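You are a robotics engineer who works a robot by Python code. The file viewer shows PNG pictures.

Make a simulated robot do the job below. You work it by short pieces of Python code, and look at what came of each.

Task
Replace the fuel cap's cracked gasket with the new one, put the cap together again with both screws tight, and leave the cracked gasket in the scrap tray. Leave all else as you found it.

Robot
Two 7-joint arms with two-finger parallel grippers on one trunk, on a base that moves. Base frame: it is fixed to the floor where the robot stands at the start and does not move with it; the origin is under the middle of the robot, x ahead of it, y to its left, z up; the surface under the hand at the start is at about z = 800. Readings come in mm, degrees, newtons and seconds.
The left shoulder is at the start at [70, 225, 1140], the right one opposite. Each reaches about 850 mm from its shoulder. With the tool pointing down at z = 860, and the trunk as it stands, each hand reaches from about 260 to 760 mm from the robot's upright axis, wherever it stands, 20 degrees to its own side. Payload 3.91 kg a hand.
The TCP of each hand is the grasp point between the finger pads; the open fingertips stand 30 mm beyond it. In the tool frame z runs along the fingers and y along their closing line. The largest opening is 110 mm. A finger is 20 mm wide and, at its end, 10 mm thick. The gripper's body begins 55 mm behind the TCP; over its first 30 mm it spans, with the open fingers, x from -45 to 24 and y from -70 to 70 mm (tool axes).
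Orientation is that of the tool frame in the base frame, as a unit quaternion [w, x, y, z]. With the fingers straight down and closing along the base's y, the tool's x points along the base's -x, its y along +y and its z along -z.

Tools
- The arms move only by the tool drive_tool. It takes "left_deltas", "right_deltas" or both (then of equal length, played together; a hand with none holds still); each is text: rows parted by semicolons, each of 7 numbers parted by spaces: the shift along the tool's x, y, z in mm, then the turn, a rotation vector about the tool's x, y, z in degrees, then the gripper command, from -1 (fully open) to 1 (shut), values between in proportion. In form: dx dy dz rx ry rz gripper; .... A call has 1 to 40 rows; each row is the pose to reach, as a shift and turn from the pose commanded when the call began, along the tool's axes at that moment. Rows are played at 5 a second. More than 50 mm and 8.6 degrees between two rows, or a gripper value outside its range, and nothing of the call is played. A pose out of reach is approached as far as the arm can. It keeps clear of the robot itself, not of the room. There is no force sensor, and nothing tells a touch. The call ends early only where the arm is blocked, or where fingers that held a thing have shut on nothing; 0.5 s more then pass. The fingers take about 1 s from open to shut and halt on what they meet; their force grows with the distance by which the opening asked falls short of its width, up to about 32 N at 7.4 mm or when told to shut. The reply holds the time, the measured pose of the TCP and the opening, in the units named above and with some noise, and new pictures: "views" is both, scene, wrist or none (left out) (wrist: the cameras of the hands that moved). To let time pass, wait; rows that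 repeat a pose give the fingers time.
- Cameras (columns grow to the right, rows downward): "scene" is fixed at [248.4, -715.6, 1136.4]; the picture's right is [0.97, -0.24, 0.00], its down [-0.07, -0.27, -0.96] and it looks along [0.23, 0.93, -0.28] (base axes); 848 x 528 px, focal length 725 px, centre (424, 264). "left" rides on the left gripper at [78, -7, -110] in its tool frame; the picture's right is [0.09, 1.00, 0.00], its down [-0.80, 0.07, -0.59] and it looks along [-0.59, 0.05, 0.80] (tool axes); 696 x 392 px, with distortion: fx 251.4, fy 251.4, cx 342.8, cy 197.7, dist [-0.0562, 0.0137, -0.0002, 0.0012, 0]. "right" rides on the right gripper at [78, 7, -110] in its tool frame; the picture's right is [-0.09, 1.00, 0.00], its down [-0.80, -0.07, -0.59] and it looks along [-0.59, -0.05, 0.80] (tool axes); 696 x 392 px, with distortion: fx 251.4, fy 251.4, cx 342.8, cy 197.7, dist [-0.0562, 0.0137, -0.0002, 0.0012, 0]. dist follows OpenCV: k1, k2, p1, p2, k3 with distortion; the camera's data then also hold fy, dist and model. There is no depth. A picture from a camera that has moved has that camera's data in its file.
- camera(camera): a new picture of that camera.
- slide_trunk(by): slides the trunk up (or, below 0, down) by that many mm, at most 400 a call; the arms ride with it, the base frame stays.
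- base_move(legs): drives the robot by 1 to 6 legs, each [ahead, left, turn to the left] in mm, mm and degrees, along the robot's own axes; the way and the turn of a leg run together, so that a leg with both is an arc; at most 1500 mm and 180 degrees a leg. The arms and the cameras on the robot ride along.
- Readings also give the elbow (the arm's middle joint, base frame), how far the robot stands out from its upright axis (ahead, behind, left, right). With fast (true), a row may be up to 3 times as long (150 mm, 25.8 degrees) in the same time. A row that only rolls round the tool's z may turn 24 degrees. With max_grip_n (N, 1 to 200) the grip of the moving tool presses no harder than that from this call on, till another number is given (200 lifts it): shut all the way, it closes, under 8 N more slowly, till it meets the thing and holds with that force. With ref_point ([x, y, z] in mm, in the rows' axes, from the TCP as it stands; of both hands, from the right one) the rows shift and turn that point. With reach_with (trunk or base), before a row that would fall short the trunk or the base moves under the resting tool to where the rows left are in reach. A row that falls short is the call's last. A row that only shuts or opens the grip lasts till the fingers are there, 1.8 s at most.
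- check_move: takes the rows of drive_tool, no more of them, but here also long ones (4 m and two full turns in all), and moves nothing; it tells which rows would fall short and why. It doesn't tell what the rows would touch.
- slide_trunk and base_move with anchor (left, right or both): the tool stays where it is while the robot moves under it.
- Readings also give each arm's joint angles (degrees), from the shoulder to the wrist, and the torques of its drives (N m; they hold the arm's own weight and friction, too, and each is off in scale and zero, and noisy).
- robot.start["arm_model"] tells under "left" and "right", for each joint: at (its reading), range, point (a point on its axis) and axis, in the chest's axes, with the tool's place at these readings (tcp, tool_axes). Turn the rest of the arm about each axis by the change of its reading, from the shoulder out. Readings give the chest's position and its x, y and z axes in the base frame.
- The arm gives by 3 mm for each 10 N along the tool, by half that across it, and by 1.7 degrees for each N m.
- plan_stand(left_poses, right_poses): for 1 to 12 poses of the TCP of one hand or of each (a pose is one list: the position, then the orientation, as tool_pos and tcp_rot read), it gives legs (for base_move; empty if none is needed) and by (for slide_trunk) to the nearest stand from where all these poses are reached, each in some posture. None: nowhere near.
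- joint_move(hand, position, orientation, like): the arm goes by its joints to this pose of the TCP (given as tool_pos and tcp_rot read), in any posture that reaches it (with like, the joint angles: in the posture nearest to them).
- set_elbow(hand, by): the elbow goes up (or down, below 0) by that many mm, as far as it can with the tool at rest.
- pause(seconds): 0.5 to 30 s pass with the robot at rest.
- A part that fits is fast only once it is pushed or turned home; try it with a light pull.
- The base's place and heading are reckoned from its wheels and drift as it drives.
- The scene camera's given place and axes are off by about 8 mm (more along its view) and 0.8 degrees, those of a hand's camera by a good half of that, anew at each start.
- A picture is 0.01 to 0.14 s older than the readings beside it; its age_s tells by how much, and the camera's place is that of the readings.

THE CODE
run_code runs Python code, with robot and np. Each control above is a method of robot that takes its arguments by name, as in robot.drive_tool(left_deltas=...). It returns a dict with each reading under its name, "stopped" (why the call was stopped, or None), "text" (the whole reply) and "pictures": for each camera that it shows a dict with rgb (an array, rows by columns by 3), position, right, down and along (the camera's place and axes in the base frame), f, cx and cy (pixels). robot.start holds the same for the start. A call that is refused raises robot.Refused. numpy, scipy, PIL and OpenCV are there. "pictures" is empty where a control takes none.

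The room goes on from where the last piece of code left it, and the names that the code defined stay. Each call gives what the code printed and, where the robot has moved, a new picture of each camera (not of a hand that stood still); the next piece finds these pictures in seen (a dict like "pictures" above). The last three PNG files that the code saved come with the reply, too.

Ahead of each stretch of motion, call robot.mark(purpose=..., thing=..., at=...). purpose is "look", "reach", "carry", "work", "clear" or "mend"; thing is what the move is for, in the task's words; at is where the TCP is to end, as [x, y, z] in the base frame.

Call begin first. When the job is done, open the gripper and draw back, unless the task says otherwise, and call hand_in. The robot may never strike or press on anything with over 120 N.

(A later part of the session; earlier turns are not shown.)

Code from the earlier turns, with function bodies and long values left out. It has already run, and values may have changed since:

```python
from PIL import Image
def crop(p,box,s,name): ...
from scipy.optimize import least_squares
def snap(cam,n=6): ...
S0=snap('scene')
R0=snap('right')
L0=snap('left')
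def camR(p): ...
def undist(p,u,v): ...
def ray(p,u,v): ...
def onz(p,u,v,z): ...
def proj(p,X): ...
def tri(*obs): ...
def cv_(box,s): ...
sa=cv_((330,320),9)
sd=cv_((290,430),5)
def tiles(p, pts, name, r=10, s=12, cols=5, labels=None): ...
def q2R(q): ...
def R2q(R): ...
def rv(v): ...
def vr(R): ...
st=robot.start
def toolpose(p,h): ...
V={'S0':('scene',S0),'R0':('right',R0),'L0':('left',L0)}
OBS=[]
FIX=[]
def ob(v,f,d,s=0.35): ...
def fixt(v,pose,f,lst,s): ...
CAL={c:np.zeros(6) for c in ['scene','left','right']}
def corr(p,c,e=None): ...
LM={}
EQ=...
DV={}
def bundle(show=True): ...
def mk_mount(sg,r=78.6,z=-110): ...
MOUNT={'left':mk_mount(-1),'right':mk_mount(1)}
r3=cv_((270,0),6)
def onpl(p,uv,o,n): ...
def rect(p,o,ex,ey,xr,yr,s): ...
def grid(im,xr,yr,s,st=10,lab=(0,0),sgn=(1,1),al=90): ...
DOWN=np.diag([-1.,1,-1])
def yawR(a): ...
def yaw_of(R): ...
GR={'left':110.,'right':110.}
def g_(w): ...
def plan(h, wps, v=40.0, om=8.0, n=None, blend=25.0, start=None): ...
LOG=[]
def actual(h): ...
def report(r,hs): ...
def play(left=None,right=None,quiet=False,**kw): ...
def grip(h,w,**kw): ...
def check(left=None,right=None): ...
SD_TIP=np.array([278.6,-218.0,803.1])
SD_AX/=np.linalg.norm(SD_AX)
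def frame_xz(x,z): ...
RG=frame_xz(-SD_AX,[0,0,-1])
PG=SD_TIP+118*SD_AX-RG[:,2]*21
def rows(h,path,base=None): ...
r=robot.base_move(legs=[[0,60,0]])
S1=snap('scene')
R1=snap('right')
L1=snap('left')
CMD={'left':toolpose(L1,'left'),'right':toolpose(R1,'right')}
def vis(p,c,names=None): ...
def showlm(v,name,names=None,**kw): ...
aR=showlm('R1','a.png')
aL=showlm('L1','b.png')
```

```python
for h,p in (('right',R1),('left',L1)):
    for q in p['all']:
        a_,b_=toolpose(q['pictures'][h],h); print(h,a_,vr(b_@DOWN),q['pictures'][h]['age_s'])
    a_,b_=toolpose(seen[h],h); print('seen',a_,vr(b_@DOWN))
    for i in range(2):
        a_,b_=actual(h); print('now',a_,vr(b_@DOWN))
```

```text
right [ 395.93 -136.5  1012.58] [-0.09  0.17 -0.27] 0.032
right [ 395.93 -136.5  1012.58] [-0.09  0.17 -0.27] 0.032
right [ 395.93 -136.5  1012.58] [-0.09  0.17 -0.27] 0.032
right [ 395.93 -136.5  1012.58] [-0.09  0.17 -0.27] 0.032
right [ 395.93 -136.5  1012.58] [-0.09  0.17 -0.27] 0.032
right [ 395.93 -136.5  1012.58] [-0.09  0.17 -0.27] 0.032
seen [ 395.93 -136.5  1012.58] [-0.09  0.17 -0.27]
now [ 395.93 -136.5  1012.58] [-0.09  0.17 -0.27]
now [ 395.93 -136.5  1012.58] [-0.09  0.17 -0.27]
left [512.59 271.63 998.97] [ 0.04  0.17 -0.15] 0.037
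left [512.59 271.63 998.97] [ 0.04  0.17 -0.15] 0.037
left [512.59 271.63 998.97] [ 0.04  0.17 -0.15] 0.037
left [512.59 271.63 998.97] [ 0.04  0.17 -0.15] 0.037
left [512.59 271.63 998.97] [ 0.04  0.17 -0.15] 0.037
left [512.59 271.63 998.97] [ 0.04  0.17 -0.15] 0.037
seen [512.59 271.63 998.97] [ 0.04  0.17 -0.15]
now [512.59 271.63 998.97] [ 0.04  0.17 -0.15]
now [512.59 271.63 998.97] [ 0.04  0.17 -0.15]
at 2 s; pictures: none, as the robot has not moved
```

```python
print('same pics',np.abs(R1['all'][0]['pictures']['right']['rgb'].astype(int)-R1['all'][1]['pictures']['right']['rgb']).mean())
aR(A1=(92,119),A2=(324,118),A3=(579,115),A4=(813,119),B2=(92,361),B3=(336,360),B4=(577,357),C1=(804,364),C3=(1049,361))
aL(A4=(114,110),B1=(363,112),B2=(609,113),B3=(840,109),C1=(121,362),C2=(378,366),C3=(607,351),D3=(852,353),D4=(1093,364),H1=(109,589),H2=(364,593))
CMD={'left':(np.array([513.1,271.3,998.9]),yawR(-0.14)),'right':(np.array([396.8,-135.2,1013.1]),yawR(-0.14))}
def withpose(p,h,pose):
    q=dict(p); q['position']=pose[0]+pose[1]@MOUNT[h][0]; q['right'],q['down'],q['along']=(pose[1]@MOUNT[h][1]).T; q['pose']=pose; q['raw']=toolpose(p,h); return q
def shot(c,name=None):
    p=robot.camera(camera=c)['pictures'][c]
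    if c!='scene': p=withpose(p,c,CMD[c])
    else: p=dict(p); p['cmd']=dict(CMD)
    if name: V[name]=(c,p)
    return p
V['R1']=('right',withpose(R1,'right',CMD['right'])); V['L1']=('left',withpose(L1,'left',CMD['left']))
AM=st['arm_model']
def fk(h,q):
    m=AM[h]; R=np.eye(3); t=np.zeros(3); J=[]
    for pt,ax_,q0,qi in zip(m['point'],m['axis'],m['at'],q):
        ax_=np.array(ax_)/np.linalg.norm(ax_); pt=np.array(pt); J.append((R@pt+t,R@ax_))
        Ri=rv(ax_*(qi-q0)); t=t+R@(pt-Ri@pt); R=R@Ri
    return R@m['tcp']+t,R@np.array(m['tool_axes']).T,J
def report(r,hs):
    for h in hs:
        p,R=actual(h); LOG.append((h,p,R,CMD[h],r)); c=CMD[h]
        C=np.array(r['chest axes']).T; fp,fR,_=fk(h,r[h+'_joint angles'])
        print(h,'t',r['time'],'cmd',c[0],'yaw %.1f'%yaw_of(c[1]),'w',r[h+'_width'],'\n   cam',p-c[0],vr(R@c[1].T),'read',np.array(r[h+'_tool_pos'])-c[0],vr(q2R(r[h+'_tcp_rot'])@c[1].T),'fk',C@fp+r['chest position']-c[0],vr(C@fR@c[1].T),'\n   q',r[h+'_joint angles'],'tq',r[h+'_joint torques'],'chest',r['chest position'])
    if r['stopped']: print('STOPPED',r['stopped'],r['text'])
r=play(right=plan('right',[(PG+[0,-1,40],RG,55)]))
R2=shot('right','R2'); S2=shot('scene','S2')
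aR=showlm('R2','a.png')
ims=[]
for c in (corr(S2,'scene'),corr(R2,'right')):
    e=np.cross(SD_AX,SD_TIP-c['position']); e/=-np.linalg.norm(e)
    ims.append(grid(rect(c,SD_TIP,SD_AX,e,(60,215),(-30,30),8),(60,215),(-30,30),8))
Image.fromarray(np.vstack(ims)).save('b.png')
```

```text
same pics 2.5807163382594416
right t 3.8 cmd [ 395.19 -220.24  870.85] yaw -0.6 w 55.5 
   cam [-1.67  0.89  0.95] [-0.04  0.27 -0.08] read [-2.19  1.64  1.15] [-0.09  0.32 -0.08] fk [-5.49  1.9   3.27] [ 0.04 -0.01 -0.04] 
   q [125.9, 64.0, -132.3, 125.1, -72.1, 4.2, 147.1] tq [9.43, -5.19, 7.54, 0.82, 0.15, -0.08, 0.02] chest [4.1, 61.7, 1140.0]
at 4 s; pictures: scene, right, a.png, b.png
```

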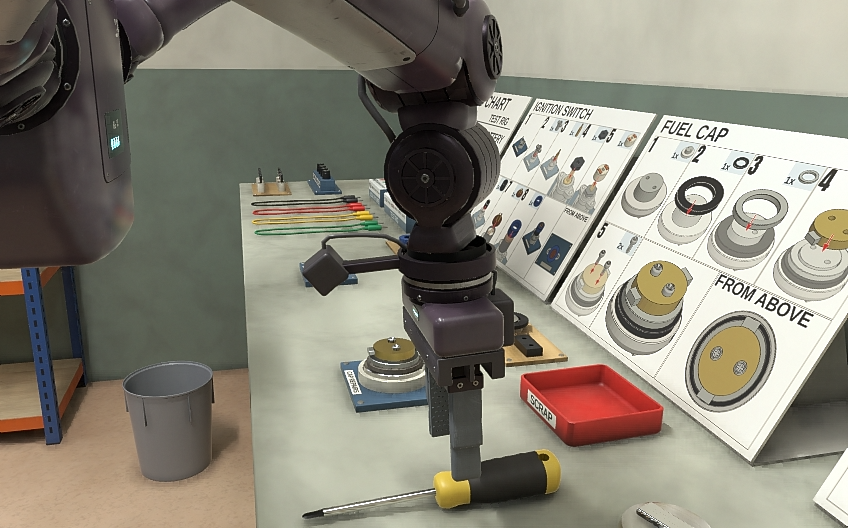

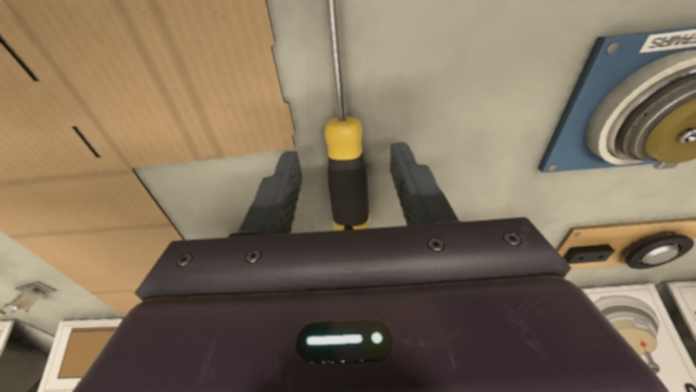

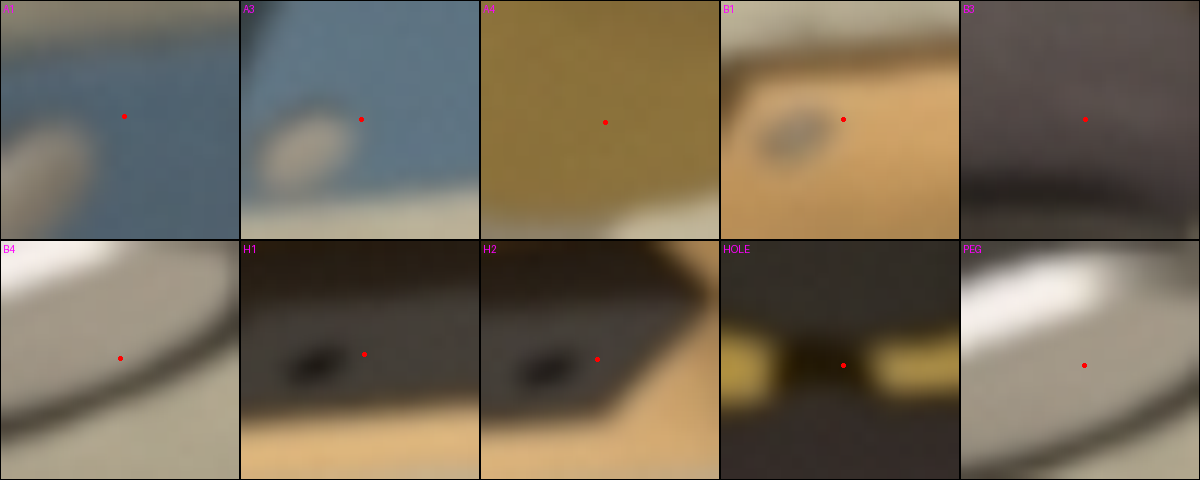

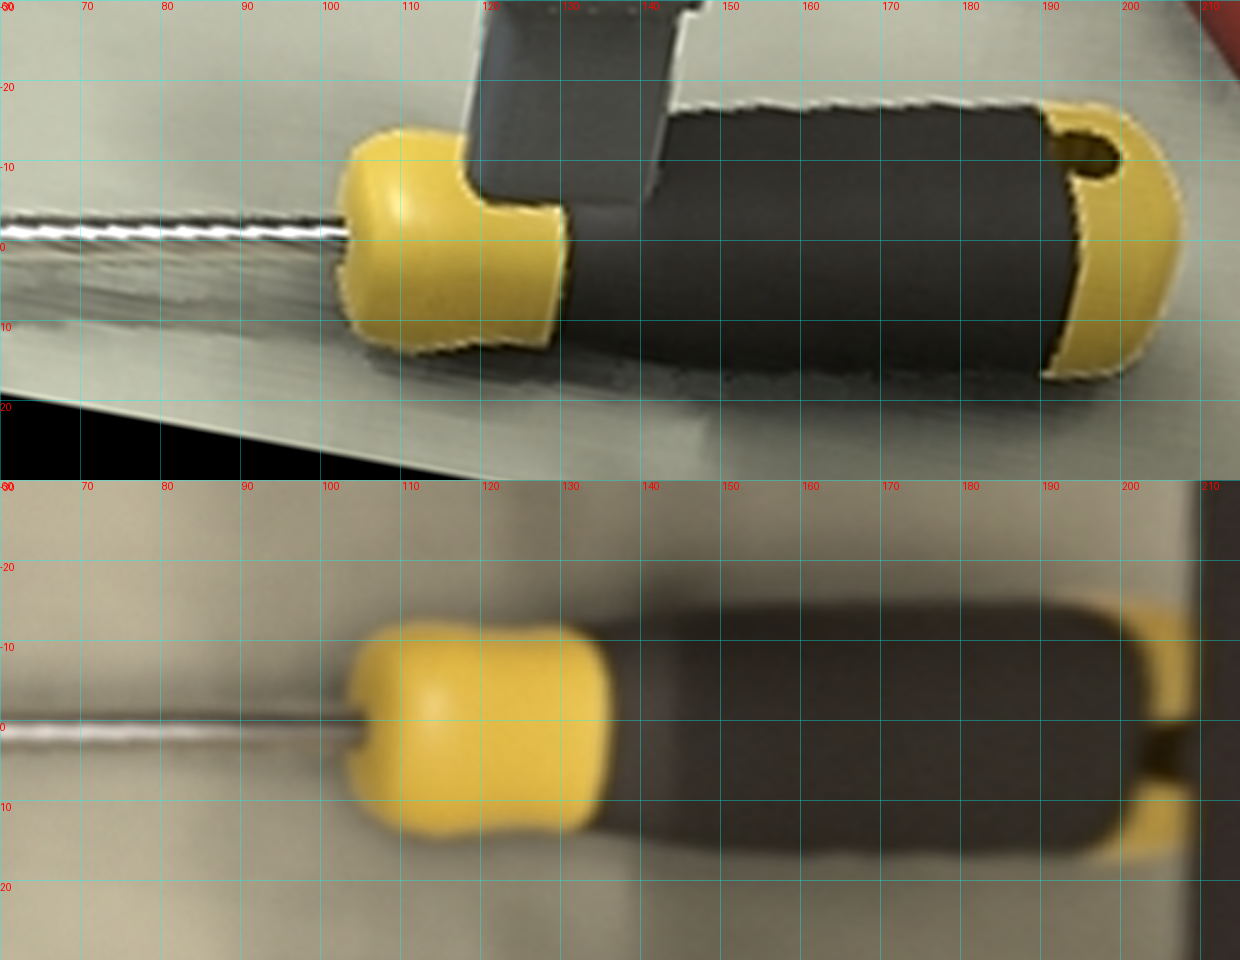

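```python
POSE={}
def fuse(r,h):
    p,R=actual(h); p2=np.array(r[h+'_tool_pos']); R2_=q2R(r[h+'_tcp_rot'])
    POSE[h]=((p+p2)/2,R@rv(vr(R.T@R2_)/2)); return POSE[h]
LAST=[r]
_rep=report
def report(r,hs):
    LAST[0]=r; _rep(r,hs)
def shot(c,name=None,n=4):
    p=snap(c,n); del p['all']
    if c!='scene': p=withpose(p,c,fuse(LAST[0],c)); p['w']=LAST[0][c+'_width']
    else: p['poses']={h:fuse(LAST[0],h) for h in CMD}
    if name: V[name]=(c,p)
    return p
R2=shot('right','R2'); S2=shot('scene','S2')
aR=showlm('R2','a.png',['A1','A3','B1','H1','H2','PEG'],r=20,s=10,cols=3)
crop(R2,(250,110,450,240),7,'b.png')
crop(S2,(400,380,520,500),8,'c.png')
```

```text
at 4 s; pictures: a.png, b.png, c.png
```

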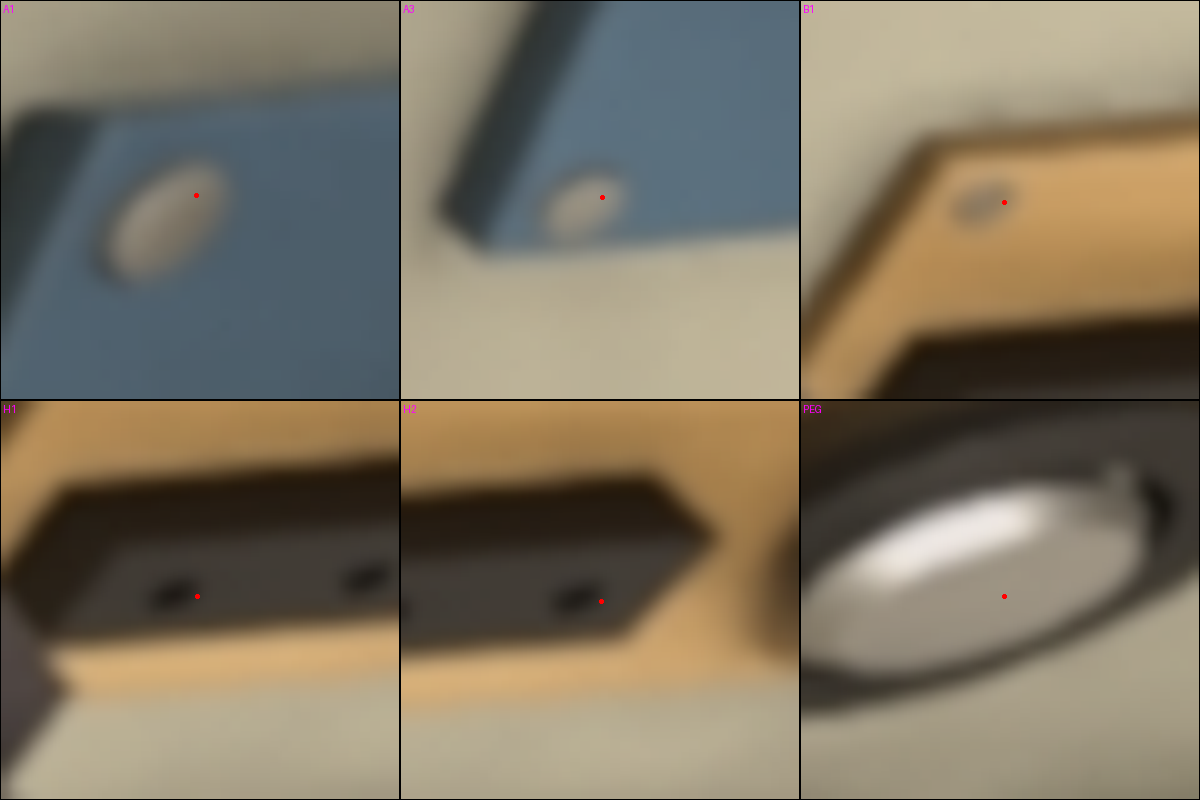

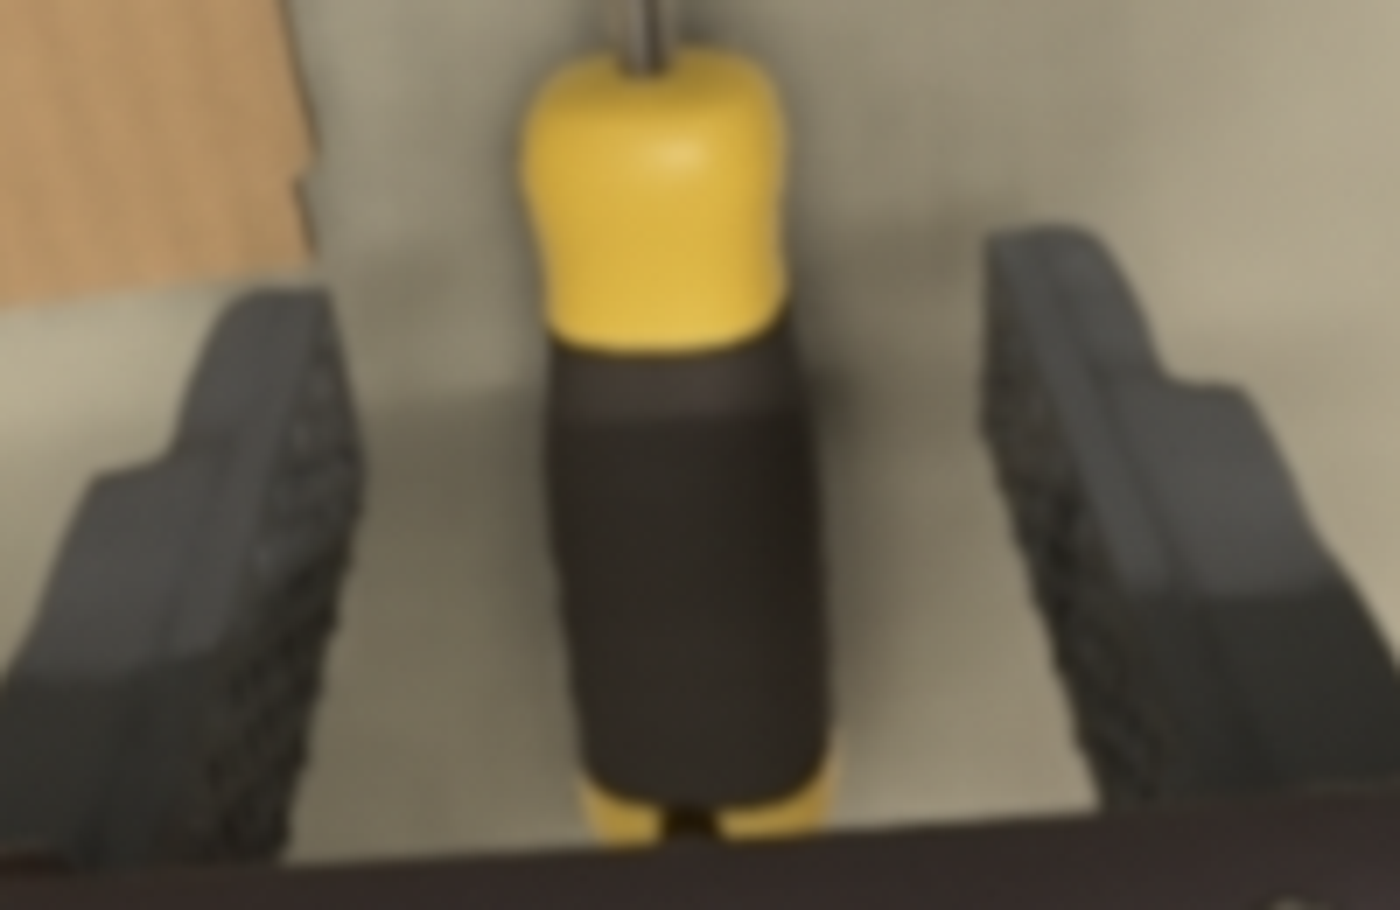

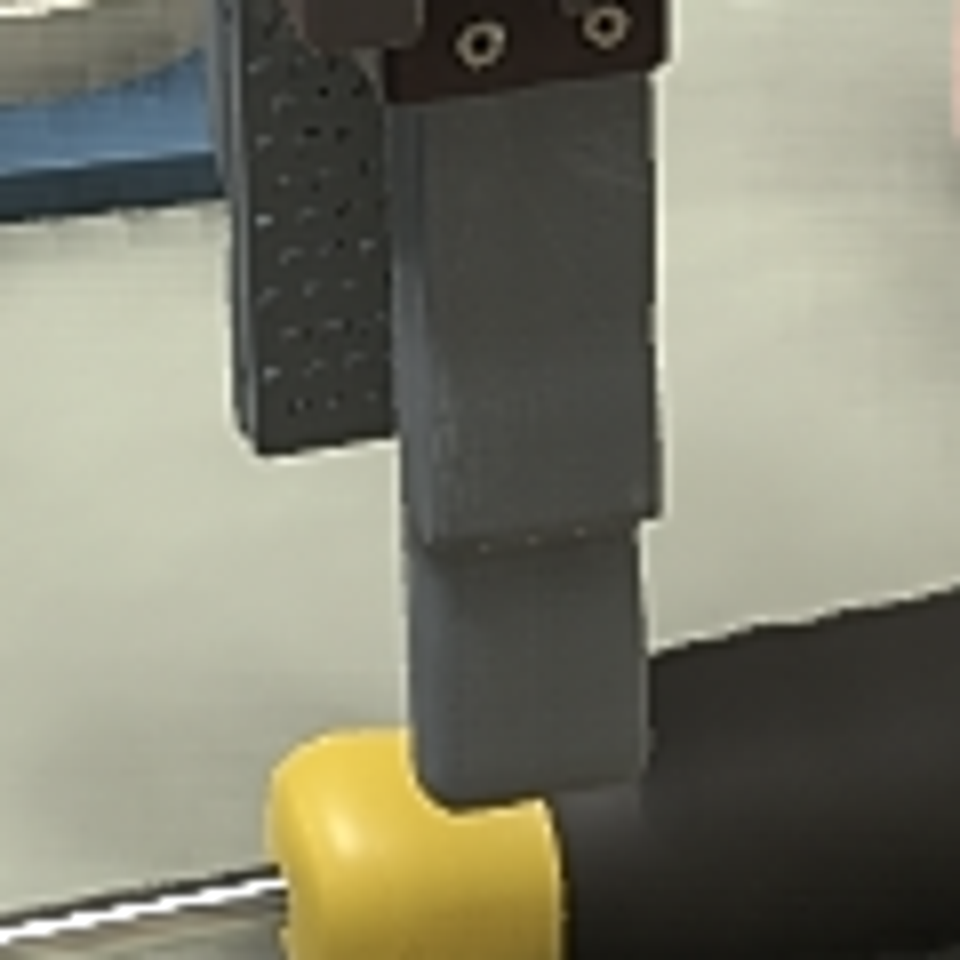

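```python
aR(A1=(163,224),A3=(583,207),B1=(984,204),H1=(175,594),H2=(577,598))
fixt('R2',R2['pose'],cv_((250,110),7),[((9,-27.75,30),(329,290)),((-9,-27.75,30),(366,475)),((9,27.75,30),(987,235)),((-9,27.75,30),(980,425))],0.6)
fixt('S2',R2['pose'],cv_((400,380),8),[((9,27.75,30),(258,455)),((0,-36.5,29.5),(545,799))],1.0)
FIX[:]=[(v,X,uv,3. if v=='S0' else s) for v,X,uv,s in FIX]
SIG={'R0':1.5,'L0':1.5}
def cview(v,C=None,D=None):
    c,p=V[v]; C=C or CAL; D=DV if D is None else D
    if c!='scene' and v in D:
        t,R=p['pose']; q=dict(p); t=t+D[v][:3]; R=rv(D[v][3:])@R
        q['position']=t+R@MOUNT[c][0]; q['right'],q['down'],q['along']=(R@MOUNT[c][1]).T; q['pose']=(t,R); p=q
    return corr(p,c,C[c])
R0['pose']=toolpose(R0,'right'); L0['pose']=toolpose(L0,'left')
def bundle(show=True,lms=None):
    names=sorted({o[1] for o in OBS})
    for n in names:
        if n not in LM: LM[n]=tri(*[(cview(o[0]),*o[2]) for o in OBS if o[1]==n])[0]
    cams=['scene','left','right']; hv=[v for v in V if V[v][0]!='scene' and any(o[0]==v for o in OBS)]
    def unpack(x):
        C={c:x[6*i:6*i+6] for i,c in enumerate(cams)}
        L={n:x[18+3*i:21+3*i] for i,n in enumerate(names)}; k=18+3*len(names)
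        D={v:x[k+6*i:k+6*i+6] for i,v in enumerate(hv)}
        return C,L,D
    G={v:[o for o in OBS if o[0]==v] for v in V}; F={v:[o for o in FIX if o[0]==v] for v in V}
    def res(x):
        C,L,D=unpack(x); r=[]
        for v in V:
            oo=G[v]
            if oo: r.append(((proj(cview(v,C,D),np.array([L[o[1]] for o in oo]))-np.array([o[2] for o in oo]))/np.array([[o[3]] for o in oo])).ravel())
            oo=F[v]
            if oo: r.append(((proj(cview(v,C,{}),np.array([o[1] for o in oo]))-np.array([o[2] for o in oo]))/np.array([[o[3]] for o in oo])).ravel())
        r.append(C['scene']/[6,6,12,.6,.6,.6])
        for c in cams[1:]: r.append(C[c]/[3,3,6,.4,.4,.4])
        for v in hv: s_=SIG.get(v,.5); r.append(D[v]/[s_,s_,.5,.1,.1,.1])
        r.append(np.array([(L[a][i]-L[b][i])/0.15 for a,b,i in EQ if a in L and b in L]))
        return np.concatenate(r)
    x0=np.concatenate([CAL[c] for c in cams]+[LM[n] for n in names]+[np.zeros(6) for v in hv])
    s=least_squares(res,x0,loss='soft_l1',f_scale=2.)
    C,L,D=unpack(s.x); CAL.update(C); LM.update(L); DV.update(D)
    sg=np.sqrt(np.diag(np.linalg.inv(s.jac.T@s.jac))); Cs,Ls,_=unpack(sg)
    if show:
        print('cost',s.cost,len(s.fun)-len(s.x))
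        for c in cams: print(c,C[c],Cs[c])
        for n in (lms or names): print(n,L[n],Ls[n])
        for v in hv[-6:]: print(v,D[v])
        for v,n,uv,sg_ in OBS:
            e=proj(cview(v),L[n])-uv
            if np.abs(e).max()>0.8: print('big',v,n,e)
DV.clear(); bundle(lms=['A1','A4','B1','H1','H2','PEG','SC1','SC2','HOLE'])
for v,X,uv,s in FIX: print(v,proj(cview(v,None,{}),X)-uv)
cS=cview('S0'); cR=cview('R0')
o,d1=ray(cR,*r3(265,3)); _,d2=ray(cR,*r3(366,930)); n=np.cross(d1,d2); n/=np.linalg.norm(n)
SD_TIP=onpl(cS,sd(60,433),o,n); SD_AX=onpl(cS,sd(1290,203),o,n)-SD_TIP; SD_AX/=np.linalg.norm(SD_AX); print(SD_TIP,SD_AX*100)
ims=[]
for c in (cview('S2'),cview('R2')):
    e=np.cross(SD_AX,SD_TIP-c['position']); e/=-np.linalg.norm(e); print(e)
    ims.append(grid(rect(c,SD_TIP,SD_AX,e,(30,215),(-25,25),8),(30,215),(-25,25),8))
Image.fromarray(np.vstack(ims)).save('b.png')
print('table', onpl(cS,sa(238,832),LM['A1']-[0,6,0],np.array([0,1,0])), onpl(cS,sa(236,775),LM['A1']-[0,6,0],np.array([0,1,0])))
```

```text
cost 29.260272965072268 129
scene [-3.57 -1.68 23.21  0.55  0.28 -0.28] [1.47 1.15 1.79 0.08 0.12 0.15]
left [-1.05 -2.38 -3.24  0.08 -0.14 -0.39] [0.59 0.8  0.79 0.25 0.15 0.12]
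right [-2.6   2.21  4.81 -0.04  0.5   0.22] [0.43 0.51 0.61 0.17 0.13 0.12]
A1 [351.78 -48.03 806.21] [0.51 0.58 0.63]
A4 [439.68  49.88 806.17] [0.66 0.55 0.63]
B1 [533.57  22.02 803.81] [0.69 0.56 0.71]
H1 [565.5   36.01 813.35] [0.73 0.61 0.73]
H2 [565.62  58.01 813.33] [0.74 0.6  0.73]
PEG [565.88 120.51 818.48] [0.85 0.67 0.81]
SC1 [395.44 -11.6  846.83] [0.72 1.1  0.95]
SC2 [395.49   9.92 846.83] [0.75 1.15 0.95]
HOLE [ 469.34 -221.56  829.25] [0.78 0.91 0.94]
R0 [ 0.24  0.06 -0.02 -0.06 -0.03 -0.02]
L0 [ 0.58 -0.66  0.44  0.02 -0.03 -0.02]
R1 [-0.11  0.32 -0.2  -0.02  0.08  0.01]
L1 [ 0.04 -0.2  -0.22 -0.04  0.02  0.03]
R2 [-0.62  0.42  0.65  0.15 -0.04  0.06]
R0 [-0.38  0.06]
R0 [ 0.24 -0.49]
R0 [-0.49  0.53]
R0 [-0.62  1.12]
L0 [0.14 0.3 ]
L0 [ 0.45 -0.48]
L0 [0.08 0.5 ]
L0 [-0.   -1.17]
S0 [-0.76 -2.35]
S0 [-1.11 -1.12]
R2 [0.43 0.34]
R2 [ 0.45 -0.69]
R2 [-0.71  0.51]
R2 [-0.42 -0.33]
S2 [-0.16  0.05]
S2 [-2.   -1.92]
[ 279.52 -217.55  803.82] [99.83 -0.94  5.73]
[ 0.04 -0.57 -0.82]
[-0.01 -1.    0.02]
table [346.47 -54.03 798.88] [346.39 -54.03 805.69]
at 4 s; pictures: b.png
```

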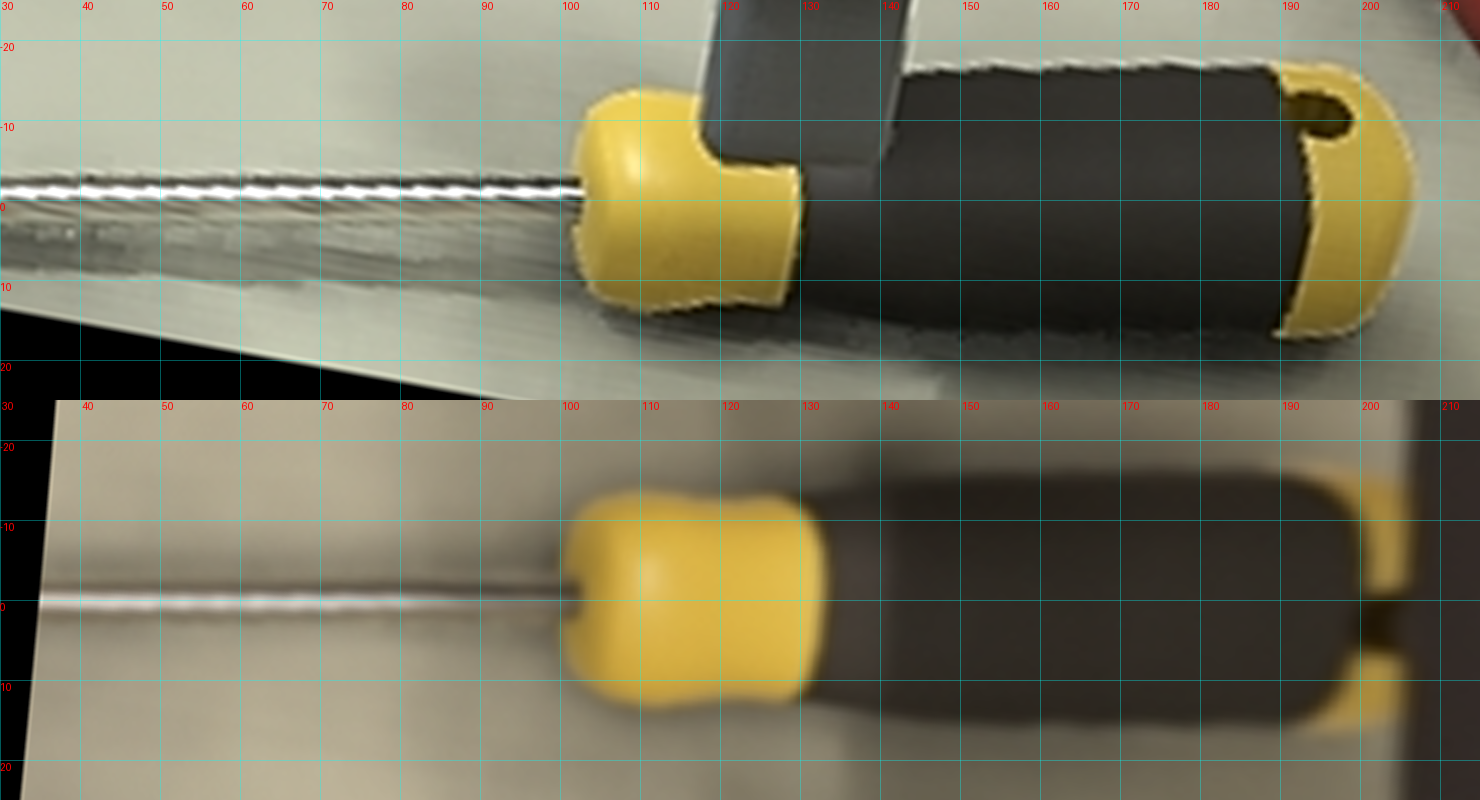

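```python
RG=frame_xz(-SD_AX,[0,0,-1]); PG=np.array([399.2,-220.1,830.6])
robot.mark(purpose='reach',thing='screwdriver',at=PG.tolist())
r=play(right=plan('right',[(PG,RG,48)],v=20)+[(PG,RG,0)])
R3=shot('right','R3'); S3=shot('scene','S3')
ims=[]
for c in (cview('S3'),cview('R3')):
    e=np.cross(SD_AX,SD_TIP-c['position']); e/=-np.linalg.norm(e)
    ims.append(grid(rect(c,SD_TIP,SD_AX,e,(-5,215),(-25,25),7),(-5,215),(-25,25),7))
Image.fromarray(np.vstack(ims)).save('b.png')
```

```text
right t 6.1 cmd [ 399.2 -220.1  830.6] yaw -0.5 w 26.7 
   cam [-1.94 -0.53  0.  ] [ 0.06  0.17 -0.2 ] read [-2.2  0.6  1. ] [ 0.02  0.3  -0.26] fk [-5.37 -0.18  1.93] [ 0.05 -0.07 -0.18] 
   q [113.5, 64.7, -126.9, 121.7, -69.8, -2.3, 144.4] tq [9.99, -4.27, 7.61, 1.29, 0.14, -0.04, 0.0] chest [4.2, 61.6, 1140.2]
at 6 s; pictures: scene, right, b.png
```

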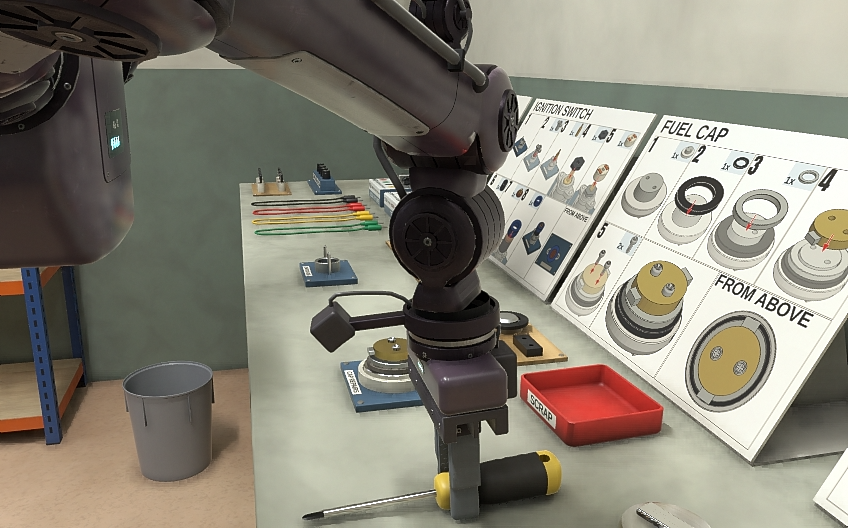

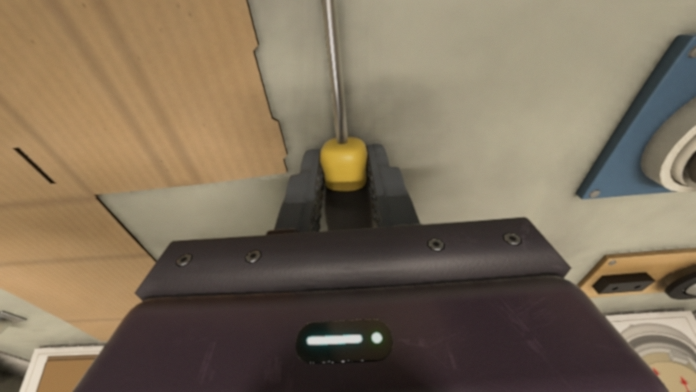

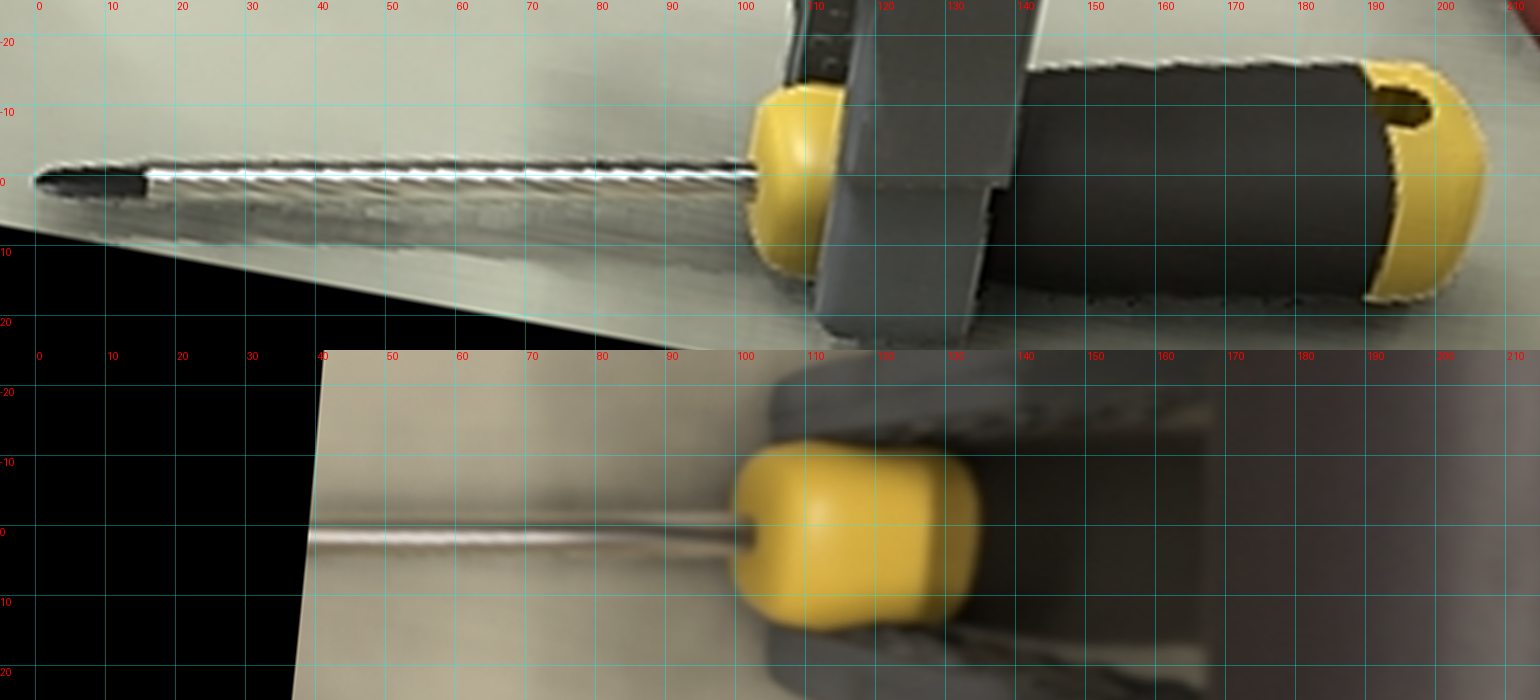

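```python
SD_HOME=(CMD['right'],POSE['right'])
a=np.array([0,-1,-1])/2**.5; RH=frame_xz(a,[0,1,-1]); LHp=np.array([440,30,1030.]); RHp=LHp+50*a-21*RH[:,2]; LH=frame_xz([1,0,0],a)
pl=plan('left',[([490,200,1060],rv([-20,0,0])@yawR(-90),80),(LHp-85*a,LH,55)],blend=120)
pr=plan('right',[(PG+[0,0,70],RG,0),(RHp,RH,0)],blend=50,n=len(pl)-4)
print(len(pl),len(pr))
c=check(left=pl,right=pr+[pr[-1]]*4)
if 'every row' in c['text']:
    robot.mark(purpose='carry',thing='screwdriver',at=RHp.tolist())
    r=play(left=pl,right=pr)
    R4=shot('right','R4'); S4=shot('scene','S4'); L4=shot('left','L4')
    crop(L4,(220,40,480,260),5,'a.png'); crop(S4,(330,130,560,350),5,'b.png')
    aL=showlm('L4','c.png')
```

```text
26 22
every row is in reach
left t 8.6 cmd [ 440.    90.1 1090.1] yaw 180.0 w 86.7 
   cam [ 56.23 126.41 -46.14] [16.49 55.31 99.49] read [ 55.1 125.6 -45.7] [16.32 55.25 99.52] fk [ 51.55 126.84 -43.63] [16.14 55.18 99.56] 
   q [138.3, 40.4, -125.1, 103.2, -63.6, 38.7, 88.7] tq [11.56, -3.56, 6.81, -3.23, 0.11, 0.06, 0.16] chest [3.7, 61.7, 1139.6]
right t 8.6 cmd [ 440.    -20.2  1009.49] yaw 90.0 w 0.0 
   cam [ -26.23 -128.6   -68.26] [-20.95  21.04 -55.08] read [ -25.8  -129.8   -67.79] [-20.99  21.03 -55.01] fk [ -30.56 -128.83  -66.3 ] [-20.76  20.72 -55.05] 
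   q [123.6, 70.1, -116.0, 129.2, -67.9, 10.9, 120.0] tq [8.38, -5.57, 7.7, -0.14, 0.84, -0.11, -0.07] chest [3.7, 61.7, 1139.6]
STOPPED stopped in row 10 (right hand): the held thing left the tool; the commanded pose is now the measured one time: 8.6
left_tool_pos: [495.1, 215.7, 1044.4]
left_tcp_rot: [0.095, 0.542, 0.829, -0.095]
left_width: 86.7
left_joint angles: [138.3, 40.4, -125.1, 103.2, -63.6, 38.7, 88.7]
left_joint torques: [11.56, -3.56, 6.81, -3.23, 0.11, 0.06, 0.16]
left_elbow: [240.4, 467.7, 1310.6]
right_tool_pos: [414.2, -150.0, 941.7]
right_tcp_rot: [0.127, -0.26, 0.951, 0.108]
right_width: 0.0
right_joint angles: [123.6, 70.1, -116.0, 129.2, -67.9, 10.9, 120.0]
right_joint torques: [8.38, -5.57, 7.7, -0.14, 0.84, -0.11, -0.07]
right_elbow: [173.3, -440.2, 1198.9]
left joints allow a turn about the tool's z of: [270.0, -90.0]
right joints allow a turn about the tool's z of: [50.0, -290.0]
trunk travel left (down, up): [-635.0, 305.0]
robot x, y, heading: [0.3, 64.5, -0.2]
stands out: [554.0, 265.0, 486.0, 574.0]
chest position: [3.7, 61.7, 1139.6]
chest axes: [[1.0, -0.0026, -0.0036], [0.0026, 1.0, 0.0004], [0.0036, -0.0004, 1.0]]
stopped in row 10 (right hand): the held thing left the tool; the commanded pose is now the measured one
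Traceback (most recent call last):
  File "code18", line 10, in <module>
    r=play(left=pl,right=pr)
  File "code8", line 47, in play
    if r['stopped']: raise RuntimeError(r['stopped'])
                     ^^^^^^^^^^^^^^^^^^^^^^^^^^^^^^^^
RuntimeError: stopped in row 10 (right hand): the held thing left the tool; the commanded pose is now the measured one
at 9 s; pictures: scene, right, left
```

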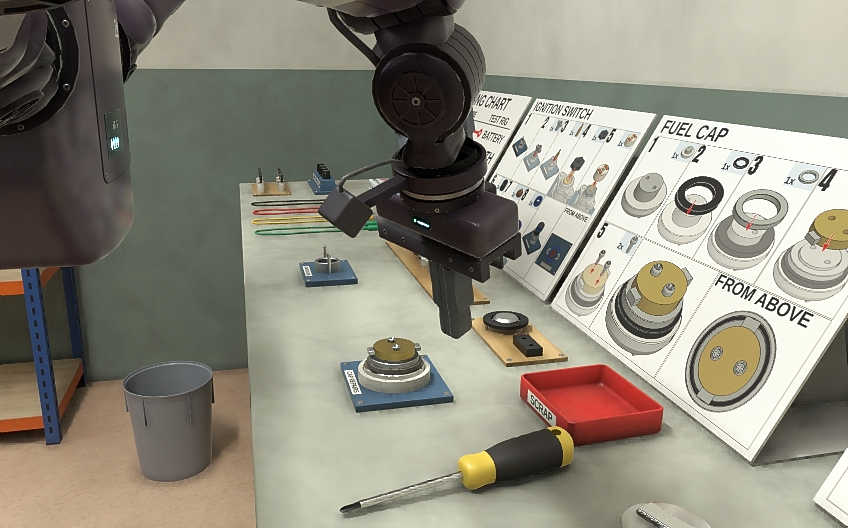

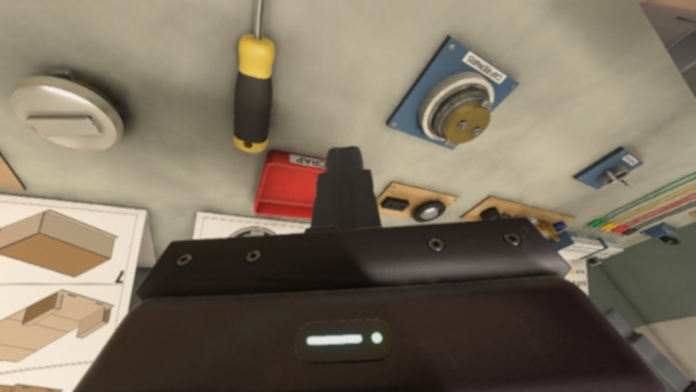

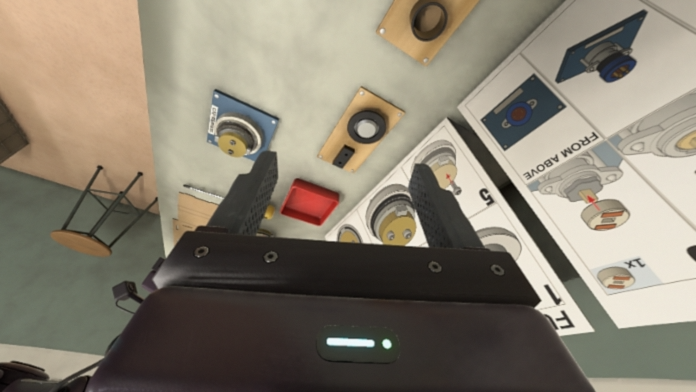

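```python
def play(left=None,right=None,quiet=False,**kw):
    P_={h:x for h,x in (('left',left),('right',right)) if x}
    N=max(len(x) for x in P_.values())
    for h in P_: P_[h]=P_[h]+[P_[h][-1]]*(N-len(P_[h]))
    for i in range(0,N,40):
        r=robot.drive_tool(**{h+'_deltas':rows(h,x[i:i+40]) for h,x in P_.items()},**kw); LAST[0]=r
        for h,x in P_.items():
            e=x[i:i+40][-1]; CMD[h]=(e[0],e[1]); GR[h]=e[2]
        if r['stopped']: break
    if not quiet or r['stopped']: report(r,P_)
    if r['stopped']:
        for h in P_: CMD[h]=fuse(r,h)
        raise RuntimeError(r['stopped'])
    return r
for h in CMD: CMD[h]=fuse(LAST[0],h)
GR['left']=86.7
R4=shot('right','R4'); S4=shot('scene','S4'); L4=shot('left','L4')
aL=showlm('L4','a.png',['A1','A2','A3','A4','B1','B2','B3','B4','C1','C3','H1','H2','SC1','SC2','PEG'])
aR=showlm('R4','b.png',['A1','A2','A3','A4','B1','B2','B3','B4','C1','C3','H1','H2','SC1','SC2','D3'])
im=Image.new('RGB',(1400,1100))
im.paste(Image.fromarray(S4['rgb']).crop((320,408,600,528)).resize((1400,600),Image.BICUBIC),(0,0))
im.paste(Image.fromarray(R4['rgb']).crop((200,0,320,165)).resize((360,495),Image.BICUBIC),(0,600))
df=np.clip(np.abs(S4['rgb'].astype(int)-S0['rgb'])*3,0,255).astype(np.uint8)
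im.paste(Image.fromarray(df).crop((320,280,820,528)).resize((1000,496)),(400,600)); im.save('c.png')
```

```text
at 9 s; pictures: a.png, b.png, c.png
```

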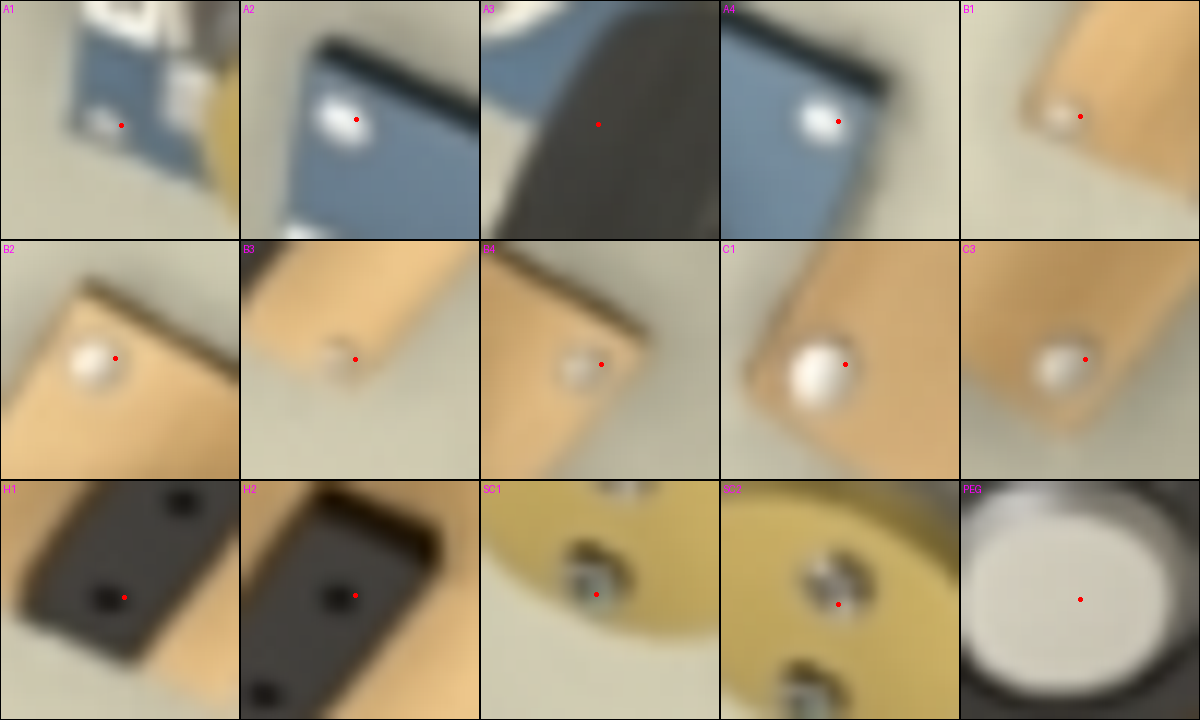

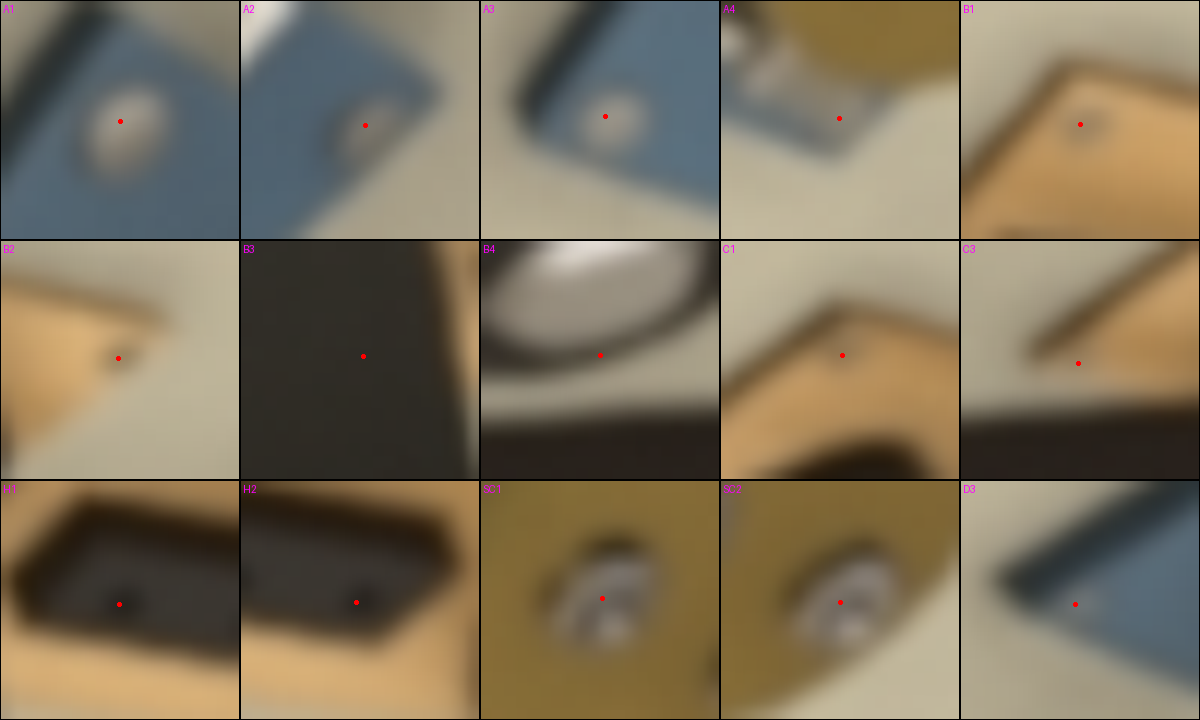

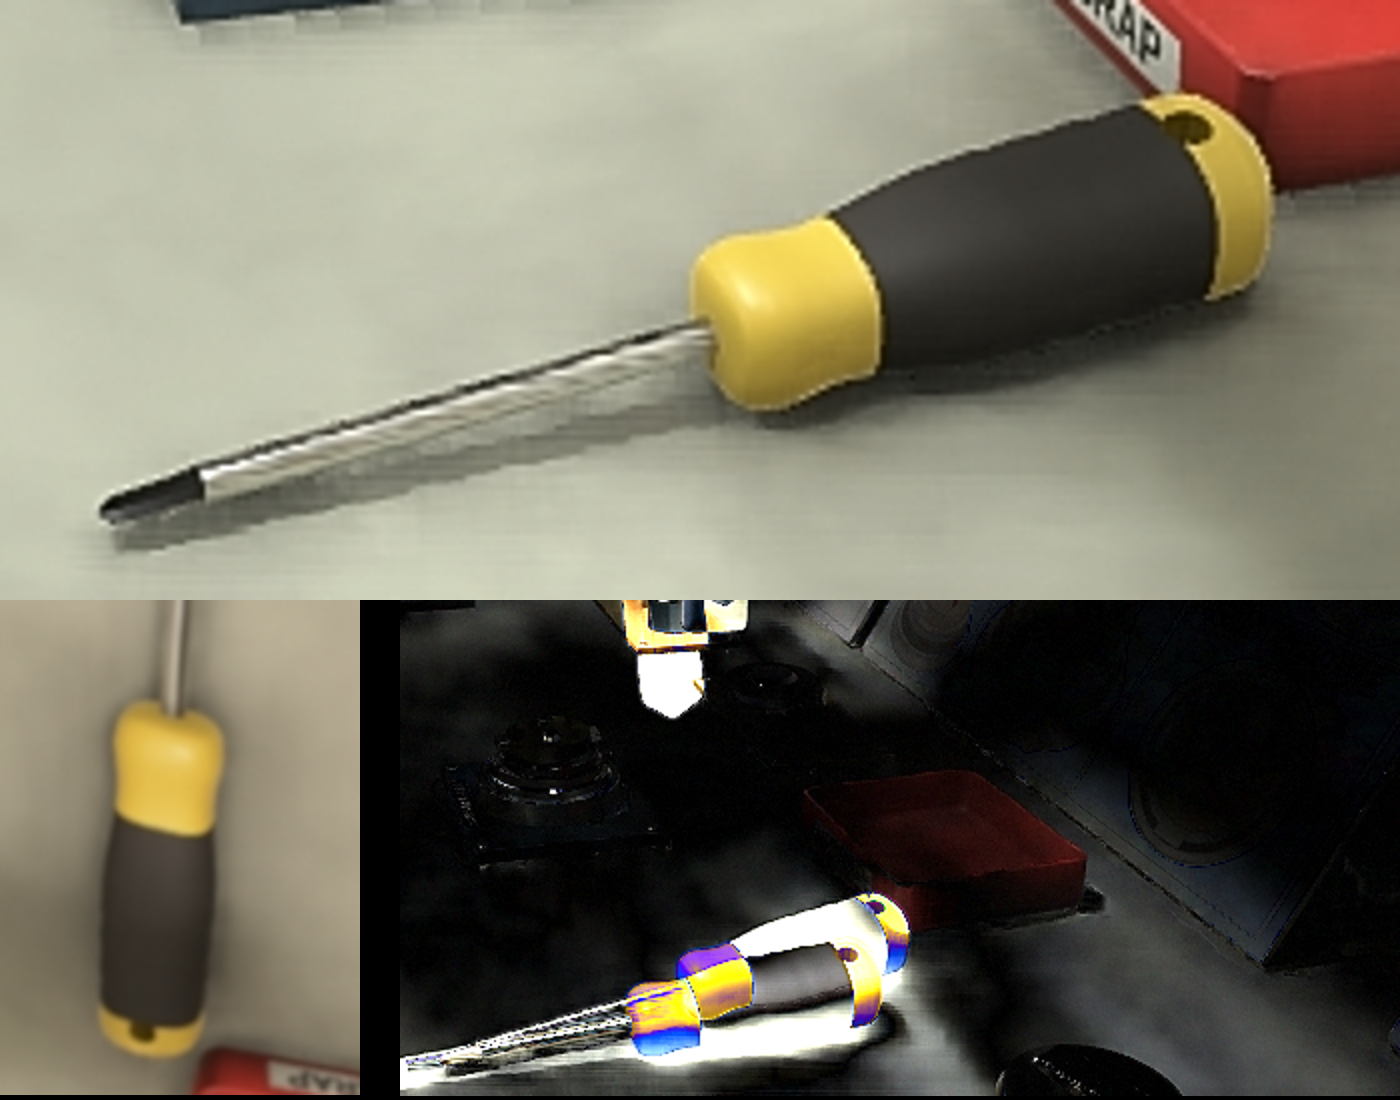

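```python
aL(A1=(105,125),A2=(342,120),A4=(824,121),B1=(1063,117),B2=(97,364),B3=(341,360),B4=(583,366),C1=(822,376),C3=(1065,366),H1=(108,598),H2=(339,597),PEG=(1063,604))
aL(0.6,SC1=(594,586),SC2=(834,592))
aR(A1=(126,134),A3=(614,122),B1=(1084,126),B2=(122,358),H1=(123,603),H2=(362,600))
aR(0.6,SC1=(611,604),SC2=(849,606))
bundle(lms=['A1','A4','B1','H1','H2','PEG','SC1','SC2'])
cS=cview('S4'); cR=cview('R4'); f1=cv_((320,408),5); f2=lambda x,y:(200+x/3,(y-600)/3)
o,d1=ray(cR,*f2(179,603)); _,d2=ray(cR,*f2(152,1015)); n=np.cross(d1,d2); n/=np.linalg.norm(n)
T2=onpl(cS,f1(99,515),o,n); A2=onpl(cS,f1(1190,198),o,n)-T2; A2/=np.linalg.norm(A2); print(T2,A2*100,T2+153*A2)
def sdview(vs,T,A,name='b.png',xr=(-5,215),s=7):
    ims=[]
    for v in vs:
        c=cview(v); e=np.cross(A,T-c['position']); e/=-np.linalg.norm(e); print(v,e)
        ims.append(grid(rect(c,T,A,e,xr,(-25,25),s),xr,(-25,25),s))
    Image.fromarray(np.vstack(ims)).save(name)
sdview(['S4','R4'],T2,A2)
```

```text
cost 36.33509130137022 173
scene [-2.84 -1.42 23.79  0.59  0.2  -0.28] [1.3  1.09 1.68 0.07 0.1  0.14]
left [-1.58 -2.43 -3.9   0.08  0.03 -0.38] [0.54 0.6  0.73 0.16 0.12 0.11]
right [-2.5   2.23  4.38 -0.05  0.48  0.16] [0.4  0.46 0.59 0.15 0.12 0.1 ]
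A1 [351.59 -47.91 806.57] [0.41 0.48 0.52]
A4 [439.23  49.82 806.55] [0.46 0.45 0.52]
B1 [533.03  22.04 804.2 ] [0.47 0.51 0.63]
H1 [564.91  36.03 813.67] [0.5  0.55 0.65]
H2 [564.99  58.02 813.65] [0.51 0.55 0.65]
PEG [565.23 120.36 818.96] [0.58 0.6  0.71]
SC1 [395.5  -10.41 846.23] [0.51 0.74 0.64]
SC2 [395.46  11.19 846.23] [0.52 0.77 0.64]
L0 [ 0.44 -1.19  0.22  0.   -0.03 -0.04]
R1 [-0.08  0.52 -0.27 -0.02  0.09  0.01]
L1 [-0.14 -0.65 -0.23 -0.08  0.03  0.01]
R2 [-0.48  0.63  0.69  0.15 -0.03  0.06]
R4 [-0.24 -0.41 -0.01  0.   -0.02  0.  ]
L4 [ 0.32  0.38  0.13  0.02 -0.04  0.08]
[ 307.8  -217.17  803.99] [98.6  15.73  5.47] [ 458.67 -193.1   812.36]
S4 [ 0.14 -0.57 -0.81]
R4 [ 0.16 -0.99  0.01]
at 9 s; pictures: b.png
```

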